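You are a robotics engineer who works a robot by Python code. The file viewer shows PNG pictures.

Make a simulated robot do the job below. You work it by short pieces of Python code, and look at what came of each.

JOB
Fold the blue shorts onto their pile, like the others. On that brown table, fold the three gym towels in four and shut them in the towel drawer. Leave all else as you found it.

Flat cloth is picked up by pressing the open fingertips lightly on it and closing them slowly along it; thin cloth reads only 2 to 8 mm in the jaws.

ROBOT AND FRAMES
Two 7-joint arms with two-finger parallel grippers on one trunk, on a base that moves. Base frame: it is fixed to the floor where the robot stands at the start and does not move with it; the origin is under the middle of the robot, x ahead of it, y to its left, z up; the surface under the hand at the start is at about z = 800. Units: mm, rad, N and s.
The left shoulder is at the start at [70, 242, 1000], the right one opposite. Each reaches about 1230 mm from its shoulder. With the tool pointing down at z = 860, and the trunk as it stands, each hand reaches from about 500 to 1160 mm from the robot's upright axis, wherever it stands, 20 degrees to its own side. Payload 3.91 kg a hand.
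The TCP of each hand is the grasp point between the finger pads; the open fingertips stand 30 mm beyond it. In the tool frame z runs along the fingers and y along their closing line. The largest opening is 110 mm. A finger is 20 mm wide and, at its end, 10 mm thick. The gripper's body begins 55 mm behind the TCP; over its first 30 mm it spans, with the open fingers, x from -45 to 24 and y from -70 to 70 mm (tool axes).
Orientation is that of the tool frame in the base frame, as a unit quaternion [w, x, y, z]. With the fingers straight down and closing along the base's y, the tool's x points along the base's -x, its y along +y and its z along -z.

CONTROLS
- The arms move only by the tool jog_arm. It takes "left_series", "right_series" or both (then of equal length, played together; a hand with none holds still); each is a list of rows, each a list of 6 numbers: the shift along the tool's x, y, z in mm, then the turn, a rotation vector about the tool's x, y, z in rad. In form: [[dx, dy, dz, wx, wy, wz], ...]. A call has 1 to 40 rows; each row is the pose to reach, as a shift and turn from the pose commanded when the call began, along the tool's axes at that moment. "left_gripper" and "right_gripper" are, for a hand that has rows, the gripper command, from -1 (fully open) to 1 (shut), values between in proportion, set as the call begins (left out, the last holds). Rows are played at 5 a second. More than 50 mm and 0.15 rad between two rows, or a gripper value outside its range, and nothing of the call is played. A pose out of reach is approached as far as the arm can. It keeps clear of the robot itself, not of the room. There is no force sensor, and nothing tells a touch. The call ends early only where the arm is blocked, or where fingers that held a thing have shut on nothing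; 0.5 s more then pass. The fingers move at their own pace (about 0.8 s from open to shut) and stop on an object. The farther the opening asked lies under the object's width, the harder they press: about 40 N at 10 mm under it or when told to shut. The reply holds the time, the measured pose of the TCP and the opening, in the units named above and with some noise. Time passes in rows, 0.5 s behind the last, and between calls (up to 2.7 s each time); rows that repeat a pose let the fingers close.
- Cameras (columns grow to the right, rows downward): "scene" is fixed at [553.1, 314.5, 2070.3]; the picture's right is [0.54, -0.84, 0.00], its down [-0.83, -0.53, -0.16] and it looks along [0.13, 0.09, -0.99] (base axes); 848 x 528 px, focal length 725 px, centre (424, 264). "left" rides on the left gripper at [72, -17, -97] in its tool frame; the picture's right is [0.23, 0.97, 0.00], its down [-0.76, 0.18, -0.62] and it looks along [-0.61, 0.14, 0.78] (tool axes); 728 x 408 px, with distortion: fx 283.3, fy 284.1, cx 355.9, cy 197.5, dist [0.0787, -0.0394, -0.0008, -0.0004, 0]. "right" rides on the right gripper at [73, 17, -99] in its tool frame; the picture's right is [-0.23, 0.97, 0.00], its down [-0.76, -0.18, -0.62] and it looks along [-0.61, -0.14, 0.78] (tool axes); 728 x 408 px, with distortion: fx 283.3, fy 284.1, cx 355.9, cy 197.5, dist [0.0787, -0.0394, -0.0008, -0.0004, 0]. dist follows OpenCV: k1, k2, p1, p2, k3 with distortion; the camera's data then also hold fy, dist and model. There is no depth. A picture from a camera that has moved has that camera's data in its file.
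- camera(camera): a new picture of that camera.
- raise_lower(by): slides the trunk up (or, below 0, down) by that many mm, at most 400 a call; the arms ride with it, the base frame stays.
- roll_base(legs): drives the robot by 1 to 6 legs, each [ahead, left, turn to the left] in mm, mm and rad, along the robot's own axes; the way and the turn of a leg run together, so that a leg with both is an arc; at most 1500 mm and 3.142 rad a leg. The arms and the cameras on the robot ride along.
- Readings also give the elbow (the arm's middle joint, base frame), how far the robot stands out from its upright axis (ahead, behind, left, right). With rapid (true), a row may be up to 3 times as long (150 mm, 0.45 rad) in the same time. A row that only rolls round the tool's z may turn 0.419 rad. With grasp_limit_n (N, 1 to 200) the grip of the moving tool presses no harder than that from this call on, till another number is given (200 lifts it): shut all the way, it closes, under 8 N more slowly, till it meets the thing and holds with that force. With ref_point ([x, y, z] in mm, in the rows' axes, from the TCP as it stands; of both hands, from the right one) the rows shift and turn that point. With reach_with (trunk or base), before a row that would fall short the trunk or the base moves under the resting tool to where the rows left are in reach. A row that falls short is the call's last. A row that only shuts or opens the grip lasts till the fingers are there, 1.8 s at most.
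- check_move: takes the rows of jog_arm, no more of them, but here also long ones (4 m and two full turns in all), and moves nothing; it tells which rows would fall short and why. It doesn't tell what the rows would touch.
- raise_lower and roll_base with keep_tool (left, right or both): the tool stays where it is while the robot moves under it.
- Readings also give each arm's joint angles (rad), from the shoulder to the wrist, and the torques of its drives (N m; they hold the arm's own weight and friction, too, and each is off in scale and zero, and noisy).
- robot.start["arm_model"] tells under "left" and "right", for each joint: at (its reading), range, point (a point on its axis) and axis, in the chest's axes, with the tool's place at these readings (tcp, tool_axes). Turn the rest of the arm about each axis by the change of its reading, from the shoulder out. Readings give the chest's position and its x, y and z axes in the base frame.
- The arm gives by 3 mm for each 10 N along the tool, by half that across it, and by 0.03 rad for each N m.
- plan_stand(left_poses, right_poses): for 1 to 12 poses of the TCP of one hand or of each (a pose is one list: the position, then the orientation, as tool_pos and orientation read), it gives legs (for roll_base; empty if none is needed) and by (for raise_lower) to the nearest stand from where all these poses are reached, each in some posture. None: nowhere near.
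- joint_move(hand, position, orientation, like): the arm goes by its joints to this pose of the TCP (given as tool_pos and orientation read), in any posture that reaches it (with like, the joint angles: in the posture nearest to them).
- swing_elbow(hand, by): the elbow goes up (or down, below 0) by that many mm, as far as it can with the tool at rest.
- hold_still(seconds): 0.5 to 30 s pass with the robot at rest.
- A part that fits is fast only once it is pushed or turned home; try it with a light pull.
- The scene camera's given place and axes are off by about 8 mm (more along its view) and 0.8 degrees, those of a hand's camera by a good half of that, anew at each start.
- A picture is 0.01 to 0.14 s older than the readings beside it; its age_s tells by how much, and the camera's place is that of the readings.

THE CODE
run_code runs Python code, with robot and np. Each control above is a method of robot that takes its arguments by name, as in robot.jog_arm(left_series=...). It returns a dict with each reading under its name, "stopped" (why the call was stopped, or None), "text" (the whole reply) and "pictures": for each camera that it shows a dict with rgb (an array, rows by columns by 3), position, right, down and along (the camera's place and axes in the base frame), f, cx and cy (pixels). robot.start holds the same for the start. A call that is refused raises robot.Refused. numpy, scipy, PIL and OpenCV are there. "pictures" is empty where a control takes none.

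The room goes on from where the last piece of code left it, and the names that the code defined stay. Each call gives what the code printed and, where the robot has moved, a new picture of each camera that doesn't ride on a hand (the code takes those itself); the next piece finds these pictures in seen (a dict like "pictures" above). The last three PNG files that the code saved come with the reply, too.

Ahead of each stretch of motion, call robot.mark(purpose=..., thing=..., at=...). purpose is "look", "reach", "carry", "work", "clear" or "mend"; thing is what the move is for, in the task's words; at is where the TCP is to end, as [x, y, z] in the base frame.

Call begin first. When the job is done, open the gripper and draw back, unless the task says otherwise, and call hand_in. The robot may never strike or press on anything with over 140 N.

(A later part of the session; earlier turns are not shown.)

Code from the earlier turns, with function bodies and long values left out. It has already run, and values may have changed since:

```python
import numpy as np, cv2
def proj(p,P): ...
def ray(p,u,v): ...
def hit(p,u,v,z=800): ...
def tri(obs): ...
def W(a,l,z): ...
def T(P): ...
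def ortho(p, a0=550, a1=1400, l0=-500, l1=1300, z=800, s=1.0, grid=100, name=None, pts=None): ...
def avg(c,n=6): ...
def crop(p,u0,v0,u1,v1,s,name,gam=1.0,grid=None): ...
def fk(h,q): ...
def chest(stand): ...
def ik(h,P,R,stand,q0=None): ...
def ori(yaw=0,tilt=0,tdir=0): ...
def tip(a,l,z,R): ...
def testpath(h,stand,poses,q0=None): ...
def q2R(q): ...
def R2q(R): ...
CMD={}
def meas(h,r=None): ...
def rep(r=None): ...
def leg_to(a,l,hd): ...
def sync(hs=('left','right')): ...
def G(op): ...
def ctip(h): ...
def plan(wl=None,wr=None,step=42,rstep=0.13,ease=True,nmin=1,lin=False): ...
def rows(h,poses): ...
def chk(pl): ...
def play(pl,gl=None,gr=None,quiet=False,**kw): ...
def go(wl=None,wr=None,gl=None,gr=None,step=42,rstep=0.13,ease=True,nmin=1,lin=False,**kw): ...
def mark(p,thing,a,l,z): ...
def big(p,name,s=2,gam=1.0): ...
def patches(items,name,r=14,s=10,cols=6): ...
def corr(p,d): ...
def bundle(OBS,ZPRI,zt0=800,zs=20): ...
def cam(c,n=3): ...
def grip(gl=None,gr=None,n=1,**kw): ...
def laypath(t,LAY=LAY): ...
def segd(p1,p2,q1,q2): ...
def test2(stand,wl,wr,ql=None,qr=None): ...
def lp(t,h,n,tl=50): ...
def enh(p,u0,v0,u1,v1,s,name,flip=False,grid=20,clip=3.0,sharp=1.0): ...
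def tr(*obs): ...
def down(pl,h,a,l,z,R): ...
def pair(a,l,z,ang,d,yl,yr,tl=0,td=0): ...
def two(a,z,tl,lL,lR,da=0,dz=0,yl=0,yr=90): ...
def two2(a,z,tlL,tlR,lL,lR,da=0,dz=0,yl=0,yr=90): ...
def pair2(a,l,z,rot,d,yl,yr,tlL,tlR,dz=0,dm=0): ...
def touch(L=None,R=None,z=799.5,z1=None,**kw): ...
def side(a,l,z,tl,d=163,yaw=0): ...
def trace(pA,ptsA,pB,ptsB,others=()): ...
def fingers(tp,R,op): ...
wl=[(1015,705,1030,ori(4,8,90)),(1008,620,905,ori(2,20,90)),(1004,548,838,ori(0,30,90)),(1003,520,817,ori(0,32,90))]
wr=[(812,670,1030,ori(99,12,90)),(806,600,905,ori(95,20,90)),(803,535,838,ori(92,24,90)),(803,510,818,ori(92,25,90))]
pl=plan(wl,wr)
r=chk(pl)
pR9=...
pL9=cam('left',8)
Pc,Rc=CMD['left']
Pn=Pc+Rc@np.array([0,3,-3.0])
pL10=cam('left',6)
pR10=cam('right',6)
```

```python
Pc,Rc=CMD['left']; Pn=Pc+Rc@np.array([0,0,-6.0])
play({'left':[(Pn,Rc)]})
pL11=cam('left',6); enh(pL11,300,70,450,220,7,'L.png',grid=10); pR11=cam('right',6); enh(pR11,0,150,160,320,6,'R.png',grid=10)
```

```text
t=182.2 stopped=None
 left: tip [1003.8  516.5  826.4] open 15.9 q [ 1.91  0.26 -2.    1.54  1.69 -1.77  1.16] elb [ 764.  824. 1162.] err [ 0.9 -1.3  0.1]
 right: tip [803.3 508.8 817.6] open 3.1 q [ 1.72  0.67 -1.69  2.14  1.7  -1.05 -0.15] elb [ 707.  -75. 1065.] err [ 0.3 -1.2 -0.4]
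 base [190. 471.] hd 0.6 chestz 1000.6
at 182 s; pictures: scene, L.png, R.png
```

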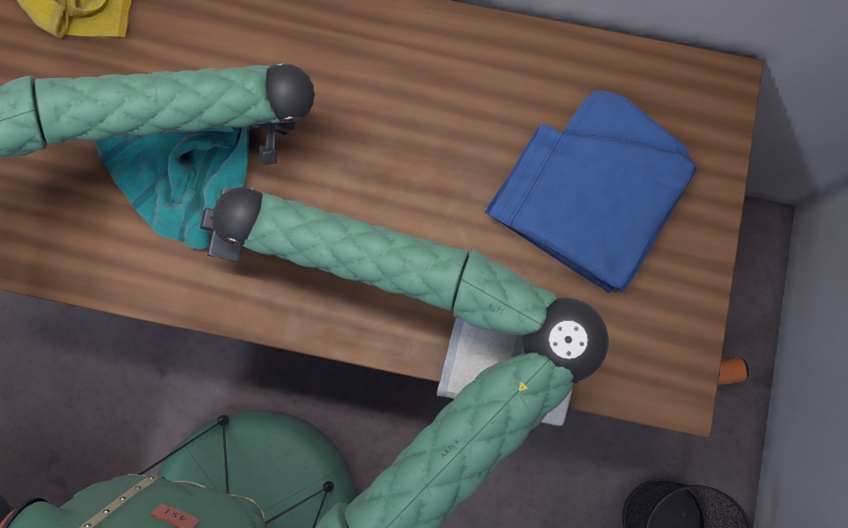

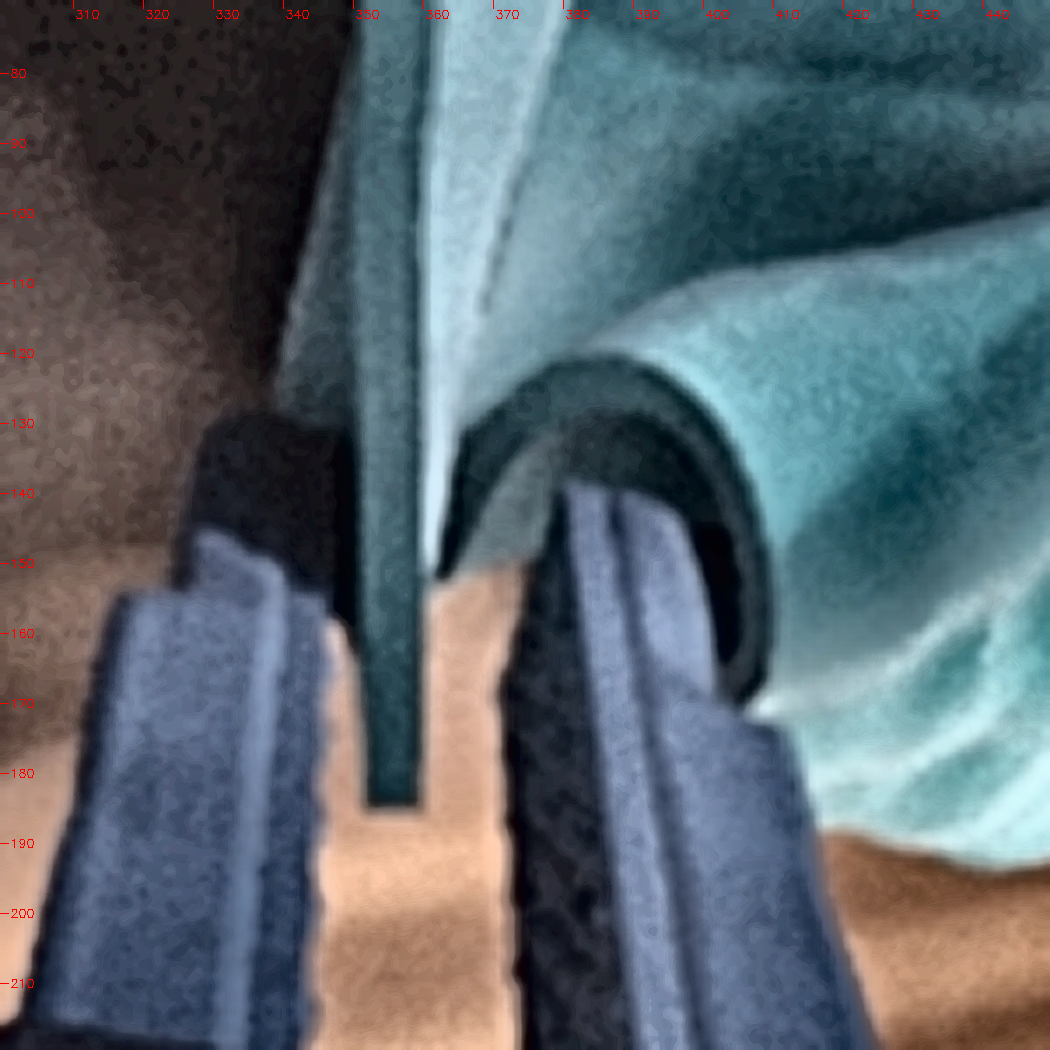

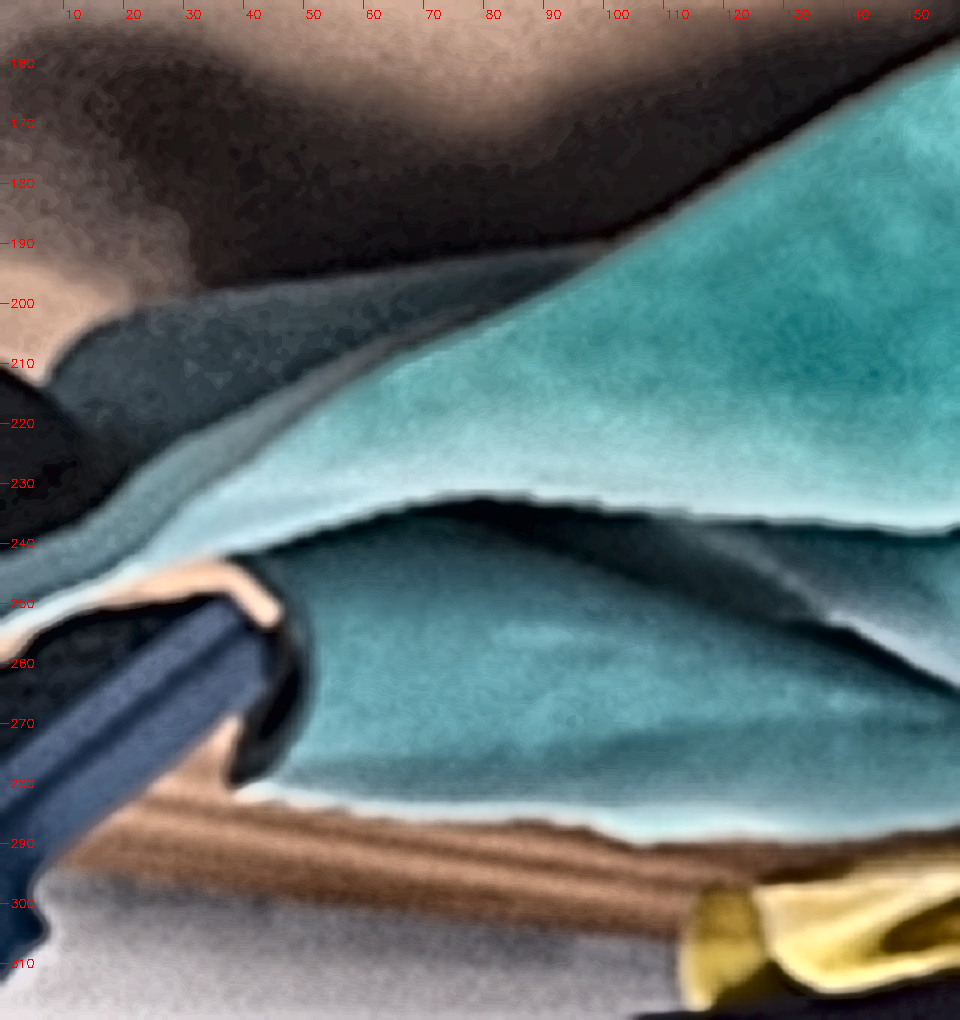

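```python
grip(gl=0,grasp_limit_n=30)
pL11=cam('left',6); enh(pL11,300,70,450,220,7,'L.png',grid=10); pR11=cam('right',6); enh(pR11,0,150,160,320,6,'R.png',grid=10)
```

```text
t=183.3 stopped=None
 left: tip [1003.3  516.2  825.9] open 2.9 q [ 1.91  0.26 -2.    1.54  1.69 -1.77  1.16] elb [ 764.  824. 1161.] err [ 0.2 -1.6 -0.4]
 right: tip [803.4 508.7 817.5] open 3.1 q [ 1.72  0.67 -1.69  2.14  1.7  -1.05 -0.15] elb [ 707.  -75. 1065.] err [ 0.4 -1.2 -0.5]
 base [190. 471.] hd 0.6 chestz 1000.6
at 183 s; pictures: scene, L.png, R.png
```

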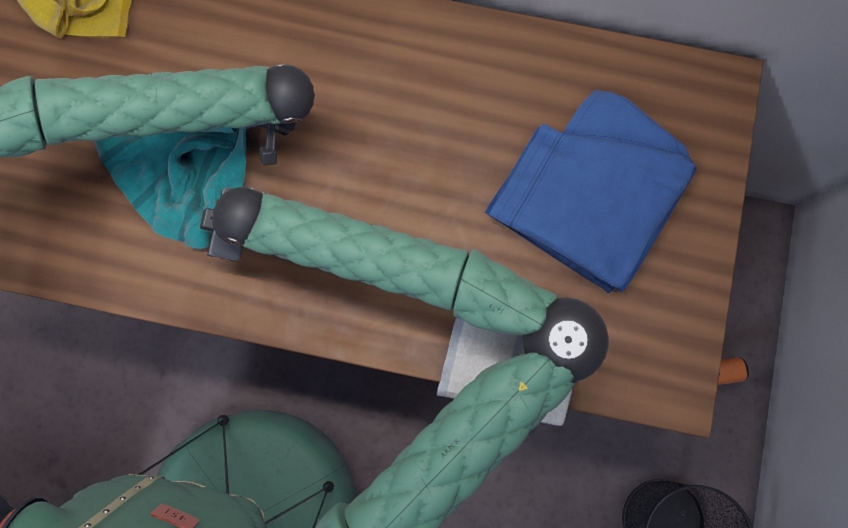

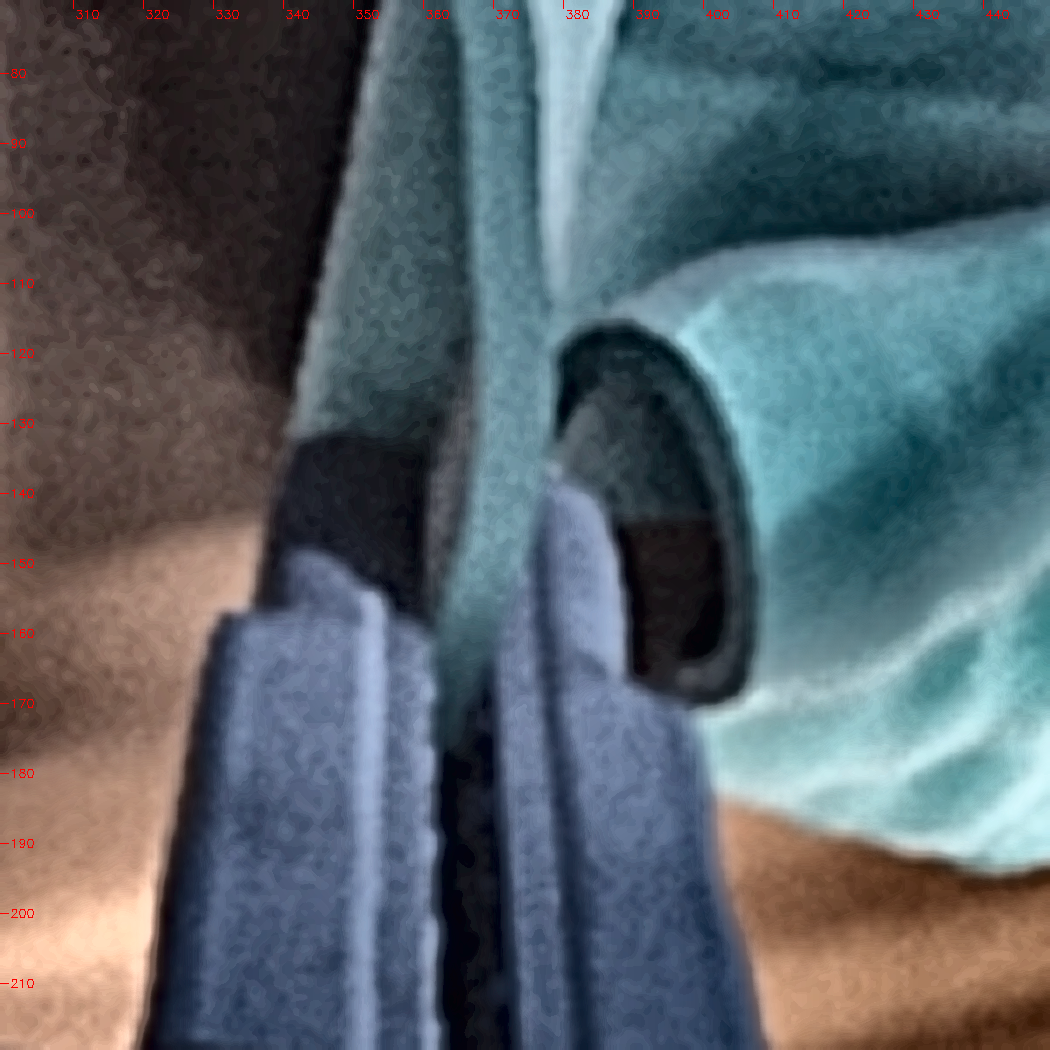

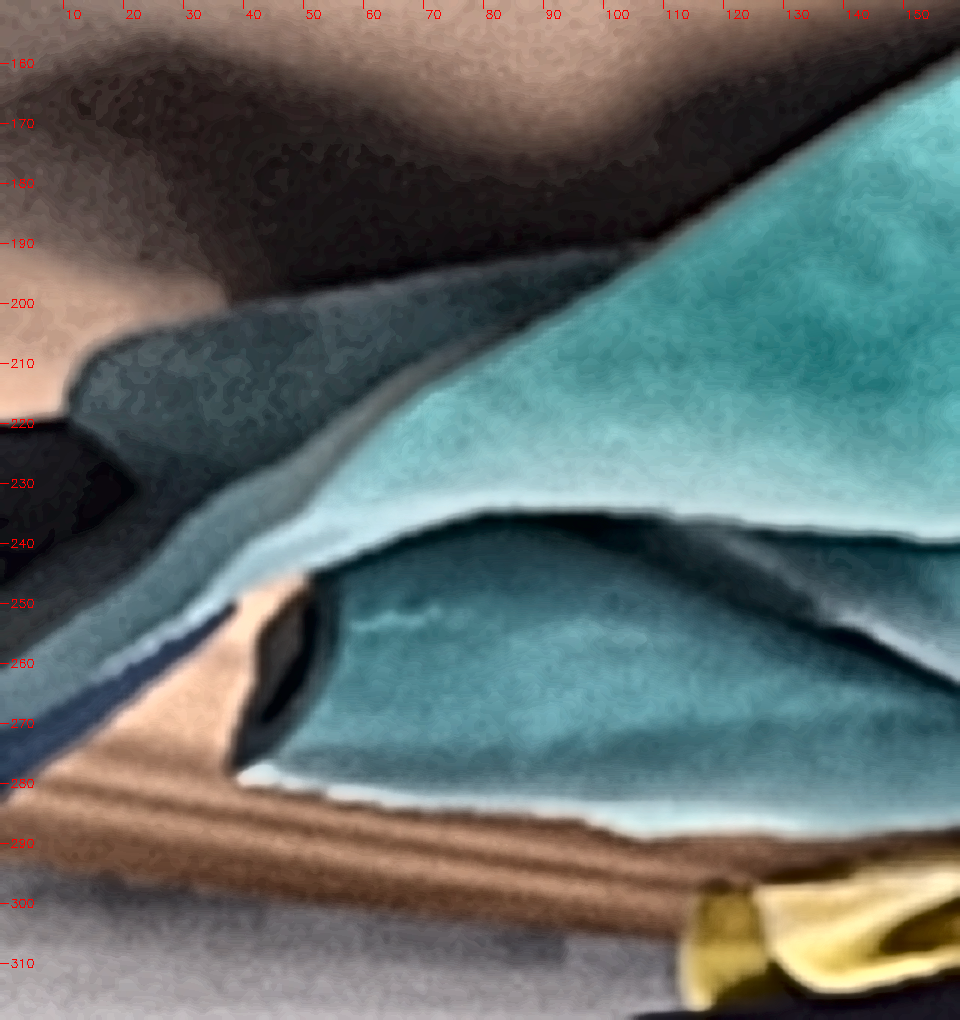

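```python
wl=[(1005,560,930,ori(0,20,90)),(1008,620,1100,ori(0,8,60)),(1010,655,1250,ori(0,8,0))]
wr=[(802,552,925,ori(92,18,90)),(800,610,1098,ori(92,10,90)),(798,645,1250,ori(92,6,90))]
pl=plan(wl,wr); r=chk(pl)
if 'every row' in r['text']:
    mark('carry','teal towel',1010,655,1250)
    play(pl)
    pL9=cam('left',2); big(pL9,'L.png'); pR9=cam('right',2); big(pR9,'R.png'); pS9=cam('scene',2); enh(pS9,0,0,360,280,4,'S.png')
```

```text
every row is in reach
t=186.9 stopped=None
 left: tip [1008.8  654.4 1250.3] open 2.6 q [ 2.22  0.57 -1.66  1.37  1.95 -1.83  0.82] elb [ 636.  978. 1286.] err [-1.3 -0.7  0.3]
 right: tip [ 797.   645.4 1249.4] open 3.1 q [ 2.21  0.22 -1.45  1.52  2.21 -1.72 -0.17] elb [ 690.  150. 1325.] err [-1.1  0.4 -0.6]
 base [190. 471.] hd 0.6 chestz 1000.0
at 191 s; pictures: scene, L.png, R.png, S.png
```

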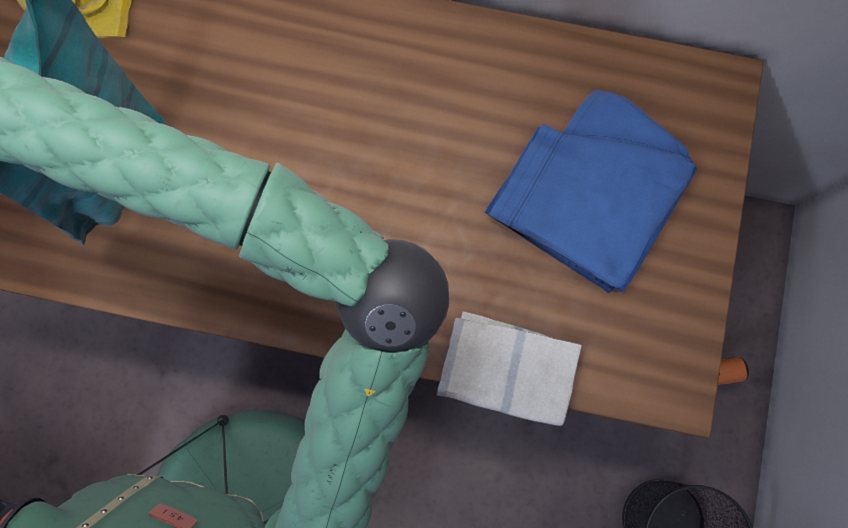

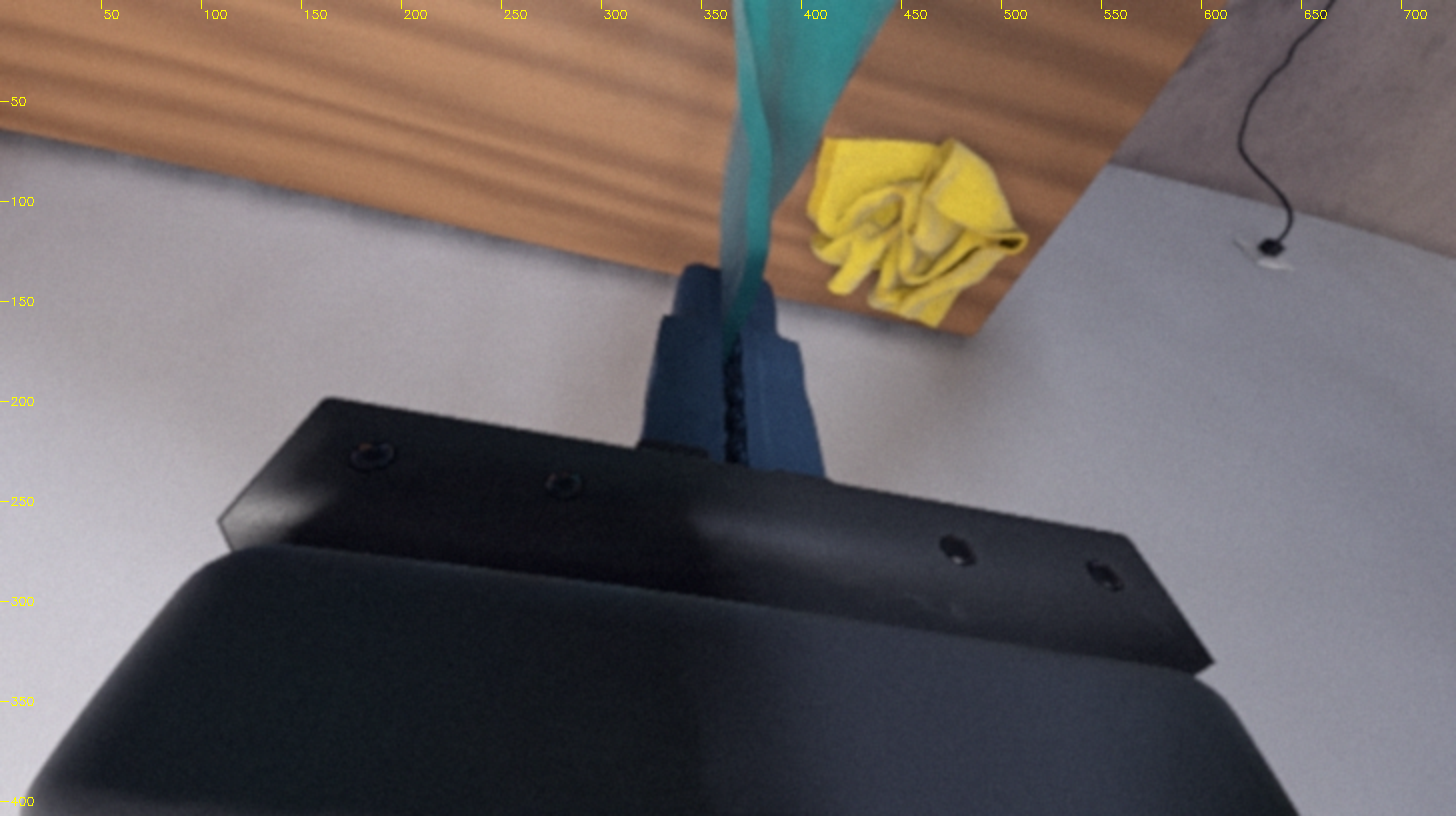

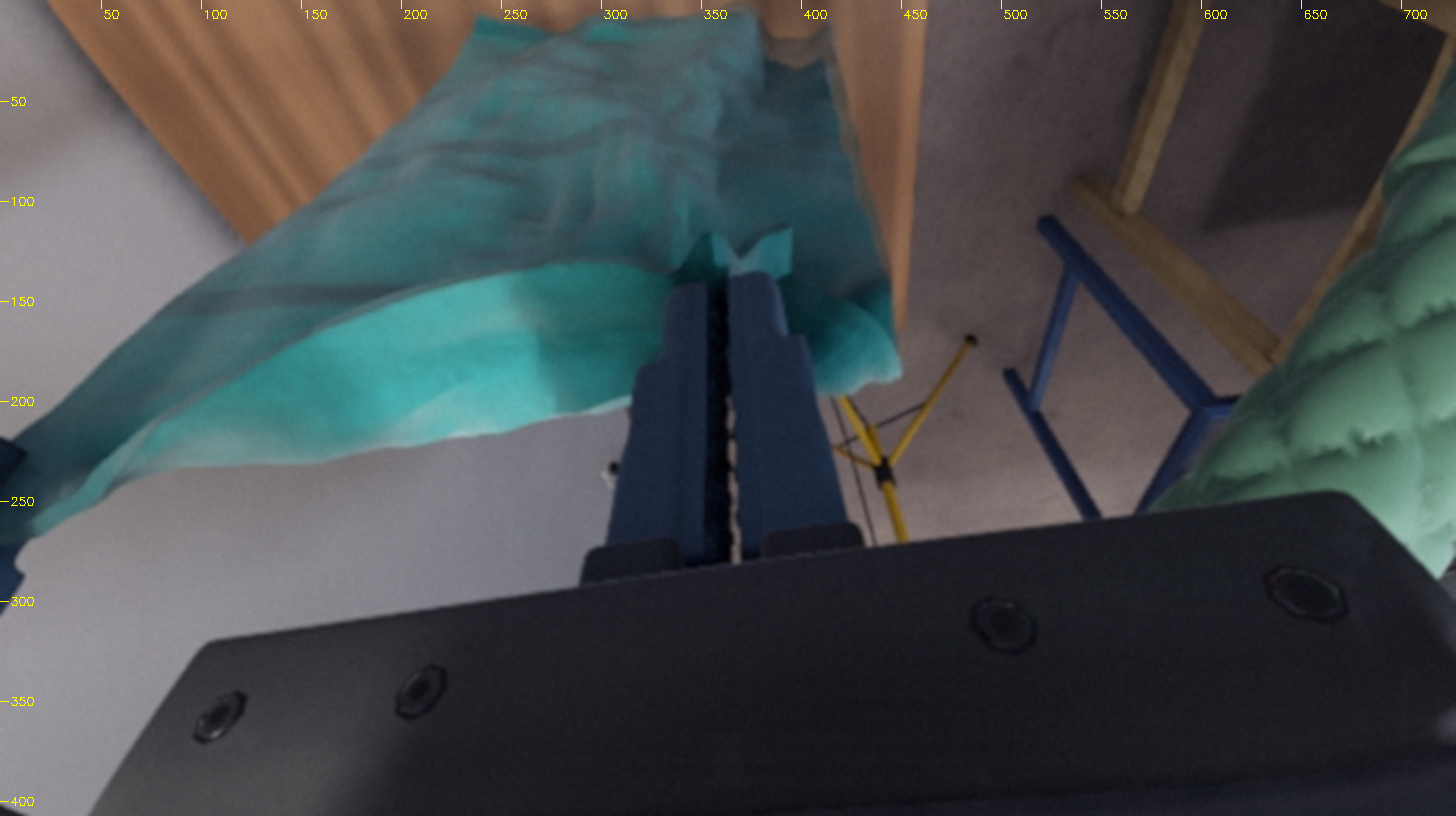

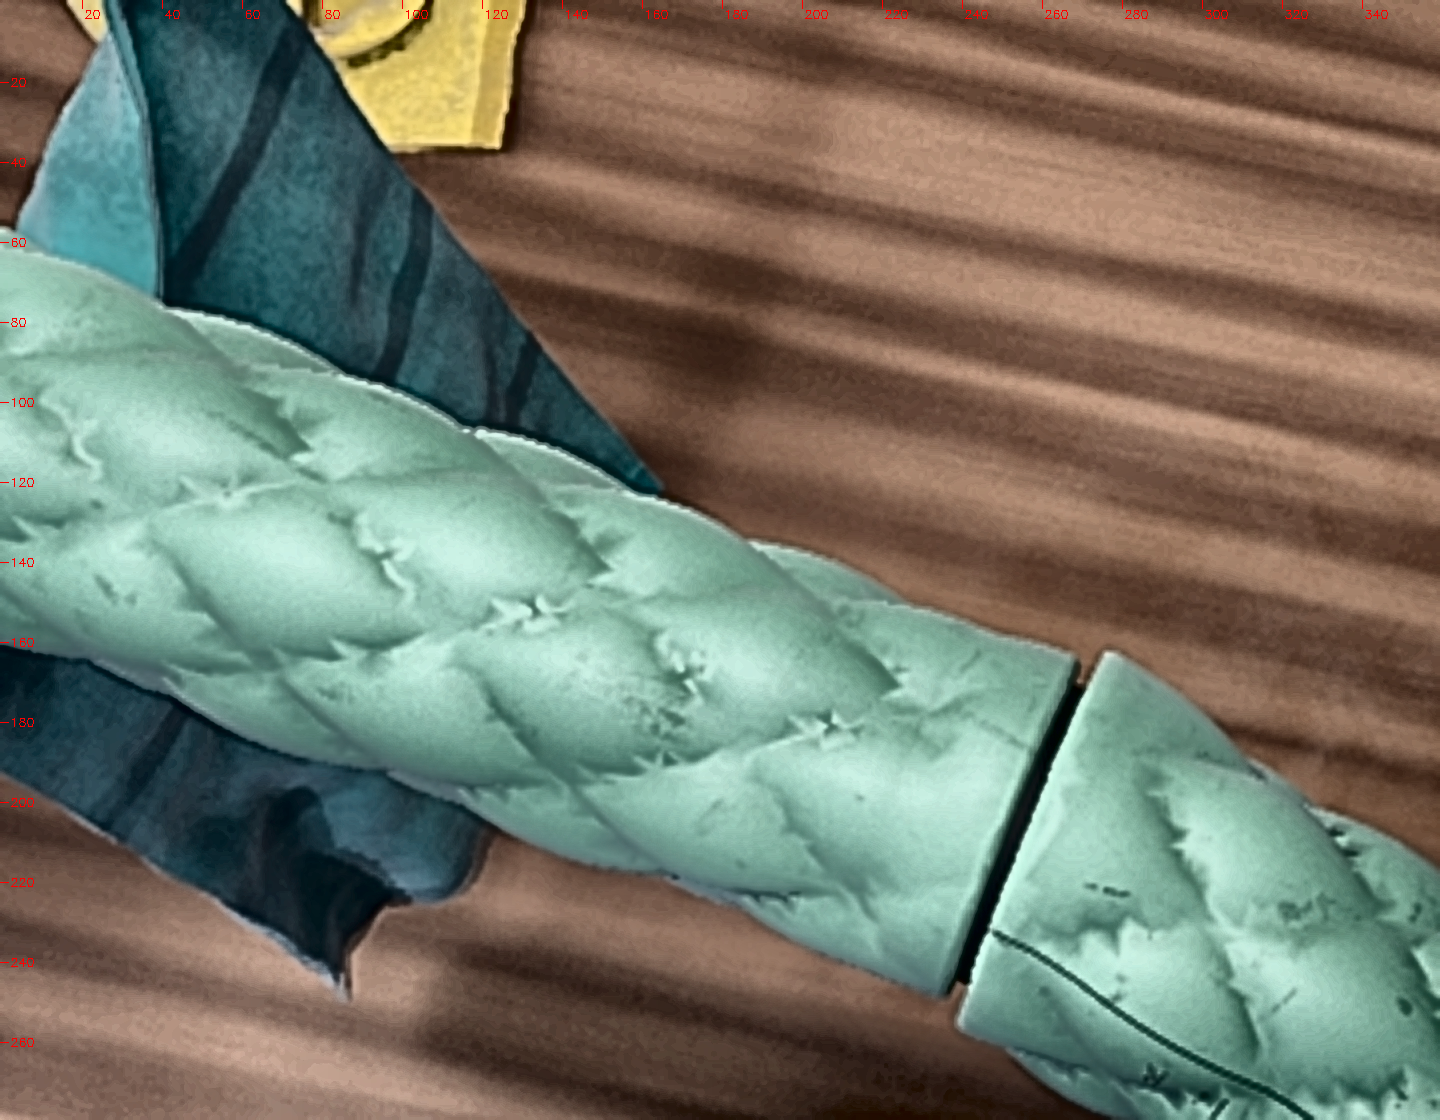

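```python
pL9=cam('left',4); pR9=cam('right',4); pS9=cam('scene',4)
enh(pR9,180,0,480,200,5,'R.png'); enh(pS9,0,80,220,280,6,'S.png'); enh(pL9,380,40,540,190,8,'L.png',grid=10)
pYL=pL9
```

```text
at 191 s; pictures: R.png, S.png, L.png
```

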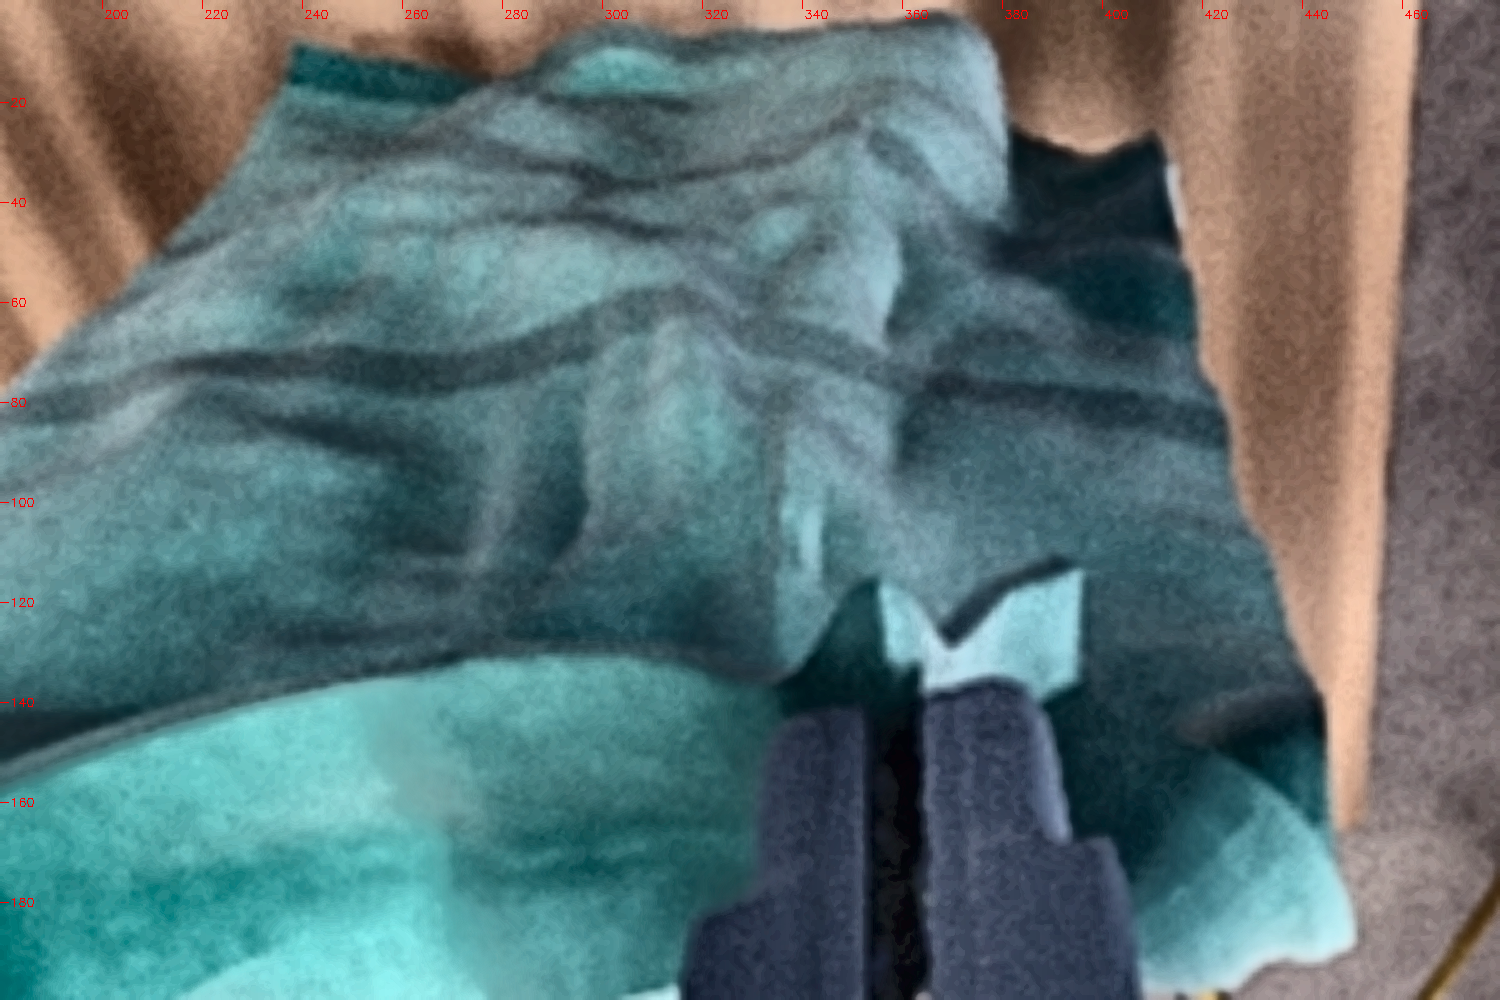

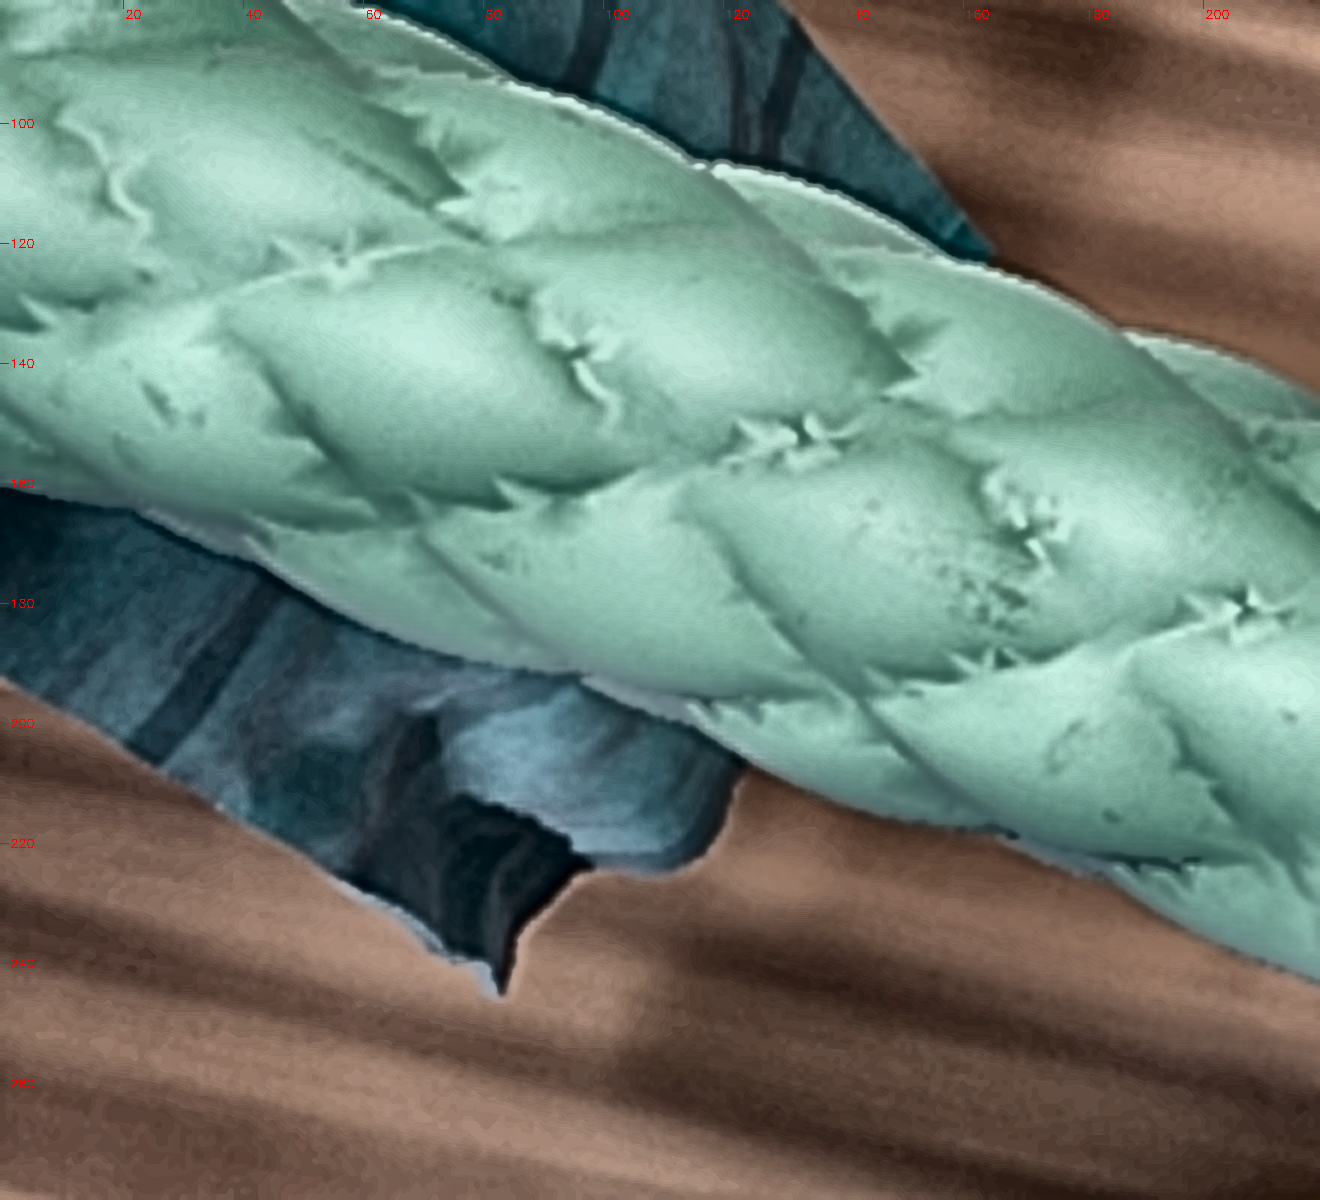

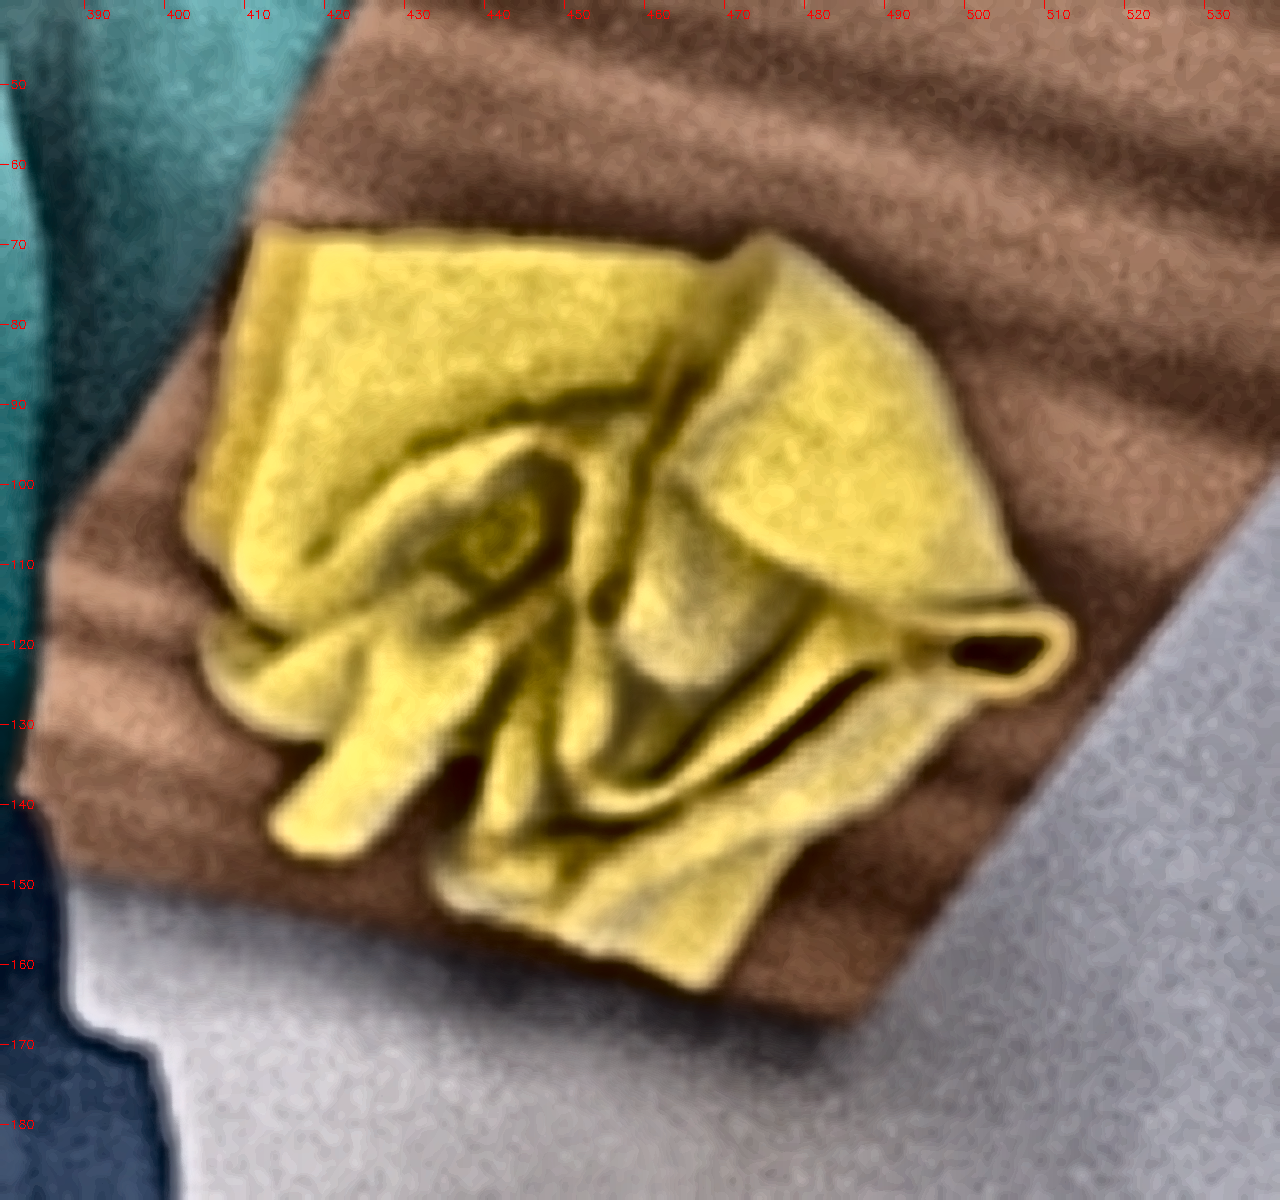

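```python
tr((pR9,238,9),(pS9,165,121))
tr((pR9,411,26),(pS9,83,245))
tr((pR9,372,4),(pS9,116,223))
tr((pR9,396,31),(pS9,87,233))
for uv in [(260,12),(280,14),(300,6),(330,6),(365,3),(380,20)]:
    print(uv,T(hit(pR9,*uv,815)).round(0))
tr((pR9,180,80),(pS9,105,50)); tr((pR9,425,85),(pS9,24,205)); tr((pR9,210,52),(pS9,133,84))
```

```text
[969.3 638.5 849.2] [[0.6, -0.4], [-0.0, -0.6]]
[723.8 698.5 889.1] [[-0.3, -0.3], [-0.3, 0.2]]
[774.  667.6 862. ] [[-0.0, -0.1], [-0.0, 0.1]]
[745.1 702.8 879.4] [[-0.6, -0.5], [-0.6, 0.4]]
(260, 12) [950. 654. 815.]
(280, 14) [920. 662. 815.]
(300, 6) [885. 658. 815.]
(330, 6) [839. 667. 815.]
(365, 3) [783. 674. 815.]
(380, 20) [763. 701. 815.]
[ 999.2  664.3 1040.7] [[-1.9, 5.0], [2.7, 3.4]]
[ 743.4  685.6 1102.2] [[-1.0, -2.1], [-1.6, 0.1]]
[990.4 660.  952.1] [[0.5, -0.8], [-0.3, -0.8]]
at 191 s; pictures: none, as the robot has not moved
```

```python
path=[(622,1208,4,6,-16,4),(530,1145,8,6,-15,8),(412,1022,14,8,-12,12),(292,892,22,10,-8,16),(208,834,29,10,-4,18),(166,813,32,8,-2,18)]
wl=[(1022,l,z,ori(0,tl,90)) for l,z,tl,trr,dz,dm in path]
wr=[(808,l+dm,z+dz,ori(90,trr,90)) for l,z,tl,trr,dz,dm in path]
pl=plan(wl,wr,step=40); print(len(pl['left'])); r=chk(pl)
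print(test2((190,471,0.6,1000),wl,wr))
```

```text
19
left hand would fall short: row 19 (row 19: the arm would meet the robot's body; short by 19.0 mm and 0.017 rad; no clear posture reaches the last pose from here; it does with the base 100.0 mm ahead and 0.0 to the left; it does with the tool turned by [-0.122, -0.209, -0.105] rad about the base axes; with reach_with the robot looks for a place from which the rows are in reach)
([(0, 0, 76, -1.89, -1.8), (11, 0, 94, -1.83, -1.8), (69, 0, 127, -1.68, -1.75), (165, 0, 145, -1.59, -1.7), (245, 0, 179, -1.57, -1.7), (285, 0, 200, -1.56, -1.73)], array([ 647.,  795., 1031.]), array([ 493., -212.,  895.]))
at 191 s; pictures: scene
```

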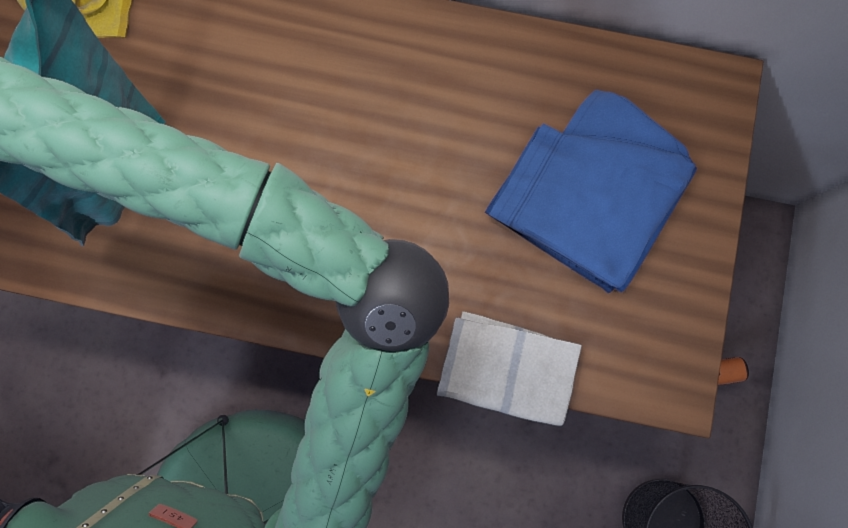

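```python
def mk(path,aL=1018,d=214):
    wl=[(aL,l,z,ori(0,tl,90)) for l,z,tl,trr,dz,dm in path]
    wr=[(aL-d,l+dm,z+dz,ori(90,trr,90)) for l,z,tl,trr,dz,dm in path]
    return wl,wr
def cm(pl): return robot.check_move(**{h+'_series':rows(h,p[:40]) for h,p in pl.items()})['text'][:160]
for lend,tl in ((185,32),(185,26),(166,24),(200,32)):
    path=[(622,1208,4,6,-16,4),(532,1145,8,6,-15,8),(418,1022,13,8,-12,12),(302,892,19,10,-8,16),(lend+40,834,tl-3,10,-4,18),(lend,813,tl,8,-2,18)]
    pl=plan(*mk(path),step=40); print(lend,tl,len(pl['left']),cm(pl))
```

```text
185 32 18 every row is in reach
185 26 18 every row is in reach
166 24 19 every row is in reach
200 32 18 every row is in reach
at 191 s; pictures: scene
```

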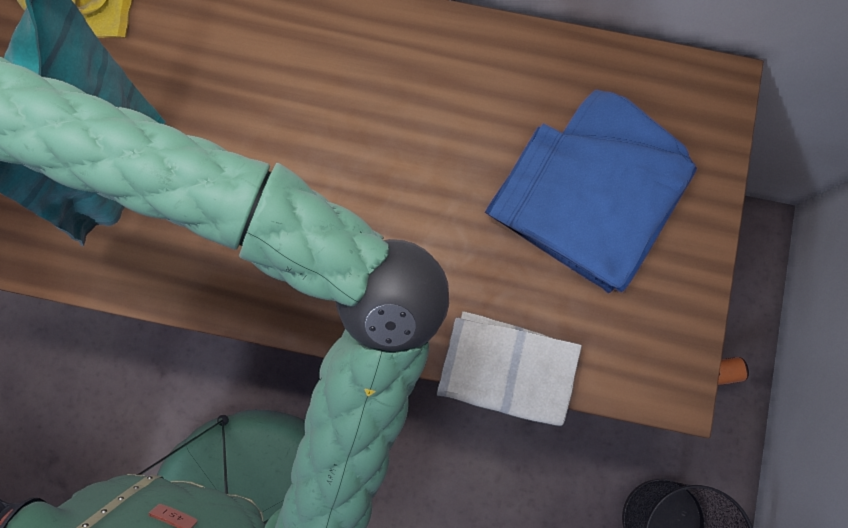

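```python
lend,tl=185,30
path=[(622,1208,4,6,-16,4),(532,1145,8,6,-15,8),(418,1022,13,8,-12,12),(302,892,19,10,-8,16),(lend+40,834,tl-3,10,-4,18),(lend,814,tl,6,-3,18)]
pl=plan(*mk(path),step=40); t=cm(pl); print(t)
if 'every row' in t:
    mark('carry','teal towel',1018,185,814)
    play(pl)
    pL9=cam('left',3); big(pL9,'L.png'); pR9=cam('right',3); big(pR9,'R.png'); pS9=cam('scene',3); ortho(pS9,600,1200,50,850,z=803,s=1.6,grid=50,name='S.png')
```

```text
every row is in reach
t=195.7 stopped=None
 left: tip [1018.9  183.9  813.8] open 2.6 q [ 1.8  -0.36 -2.    0.82  1.83 -1.81  1.07] elb [ 744.  498. 1099.] err [ 0.9 -0.9 -0.1]
 right: tip [804.2 202.8 810.4] open 3.1 q [ 1.8   1.12 -1.75  2.21  1.7  -1.44 -0.49] elb [ 530. -240. 1054.] err [ 0.3 -0.3 -0.6]
 base [190. 471.] hd 0.6 chestz 1000.5
at 196 s; pictures: scene, L.png, R.png, S.png
```

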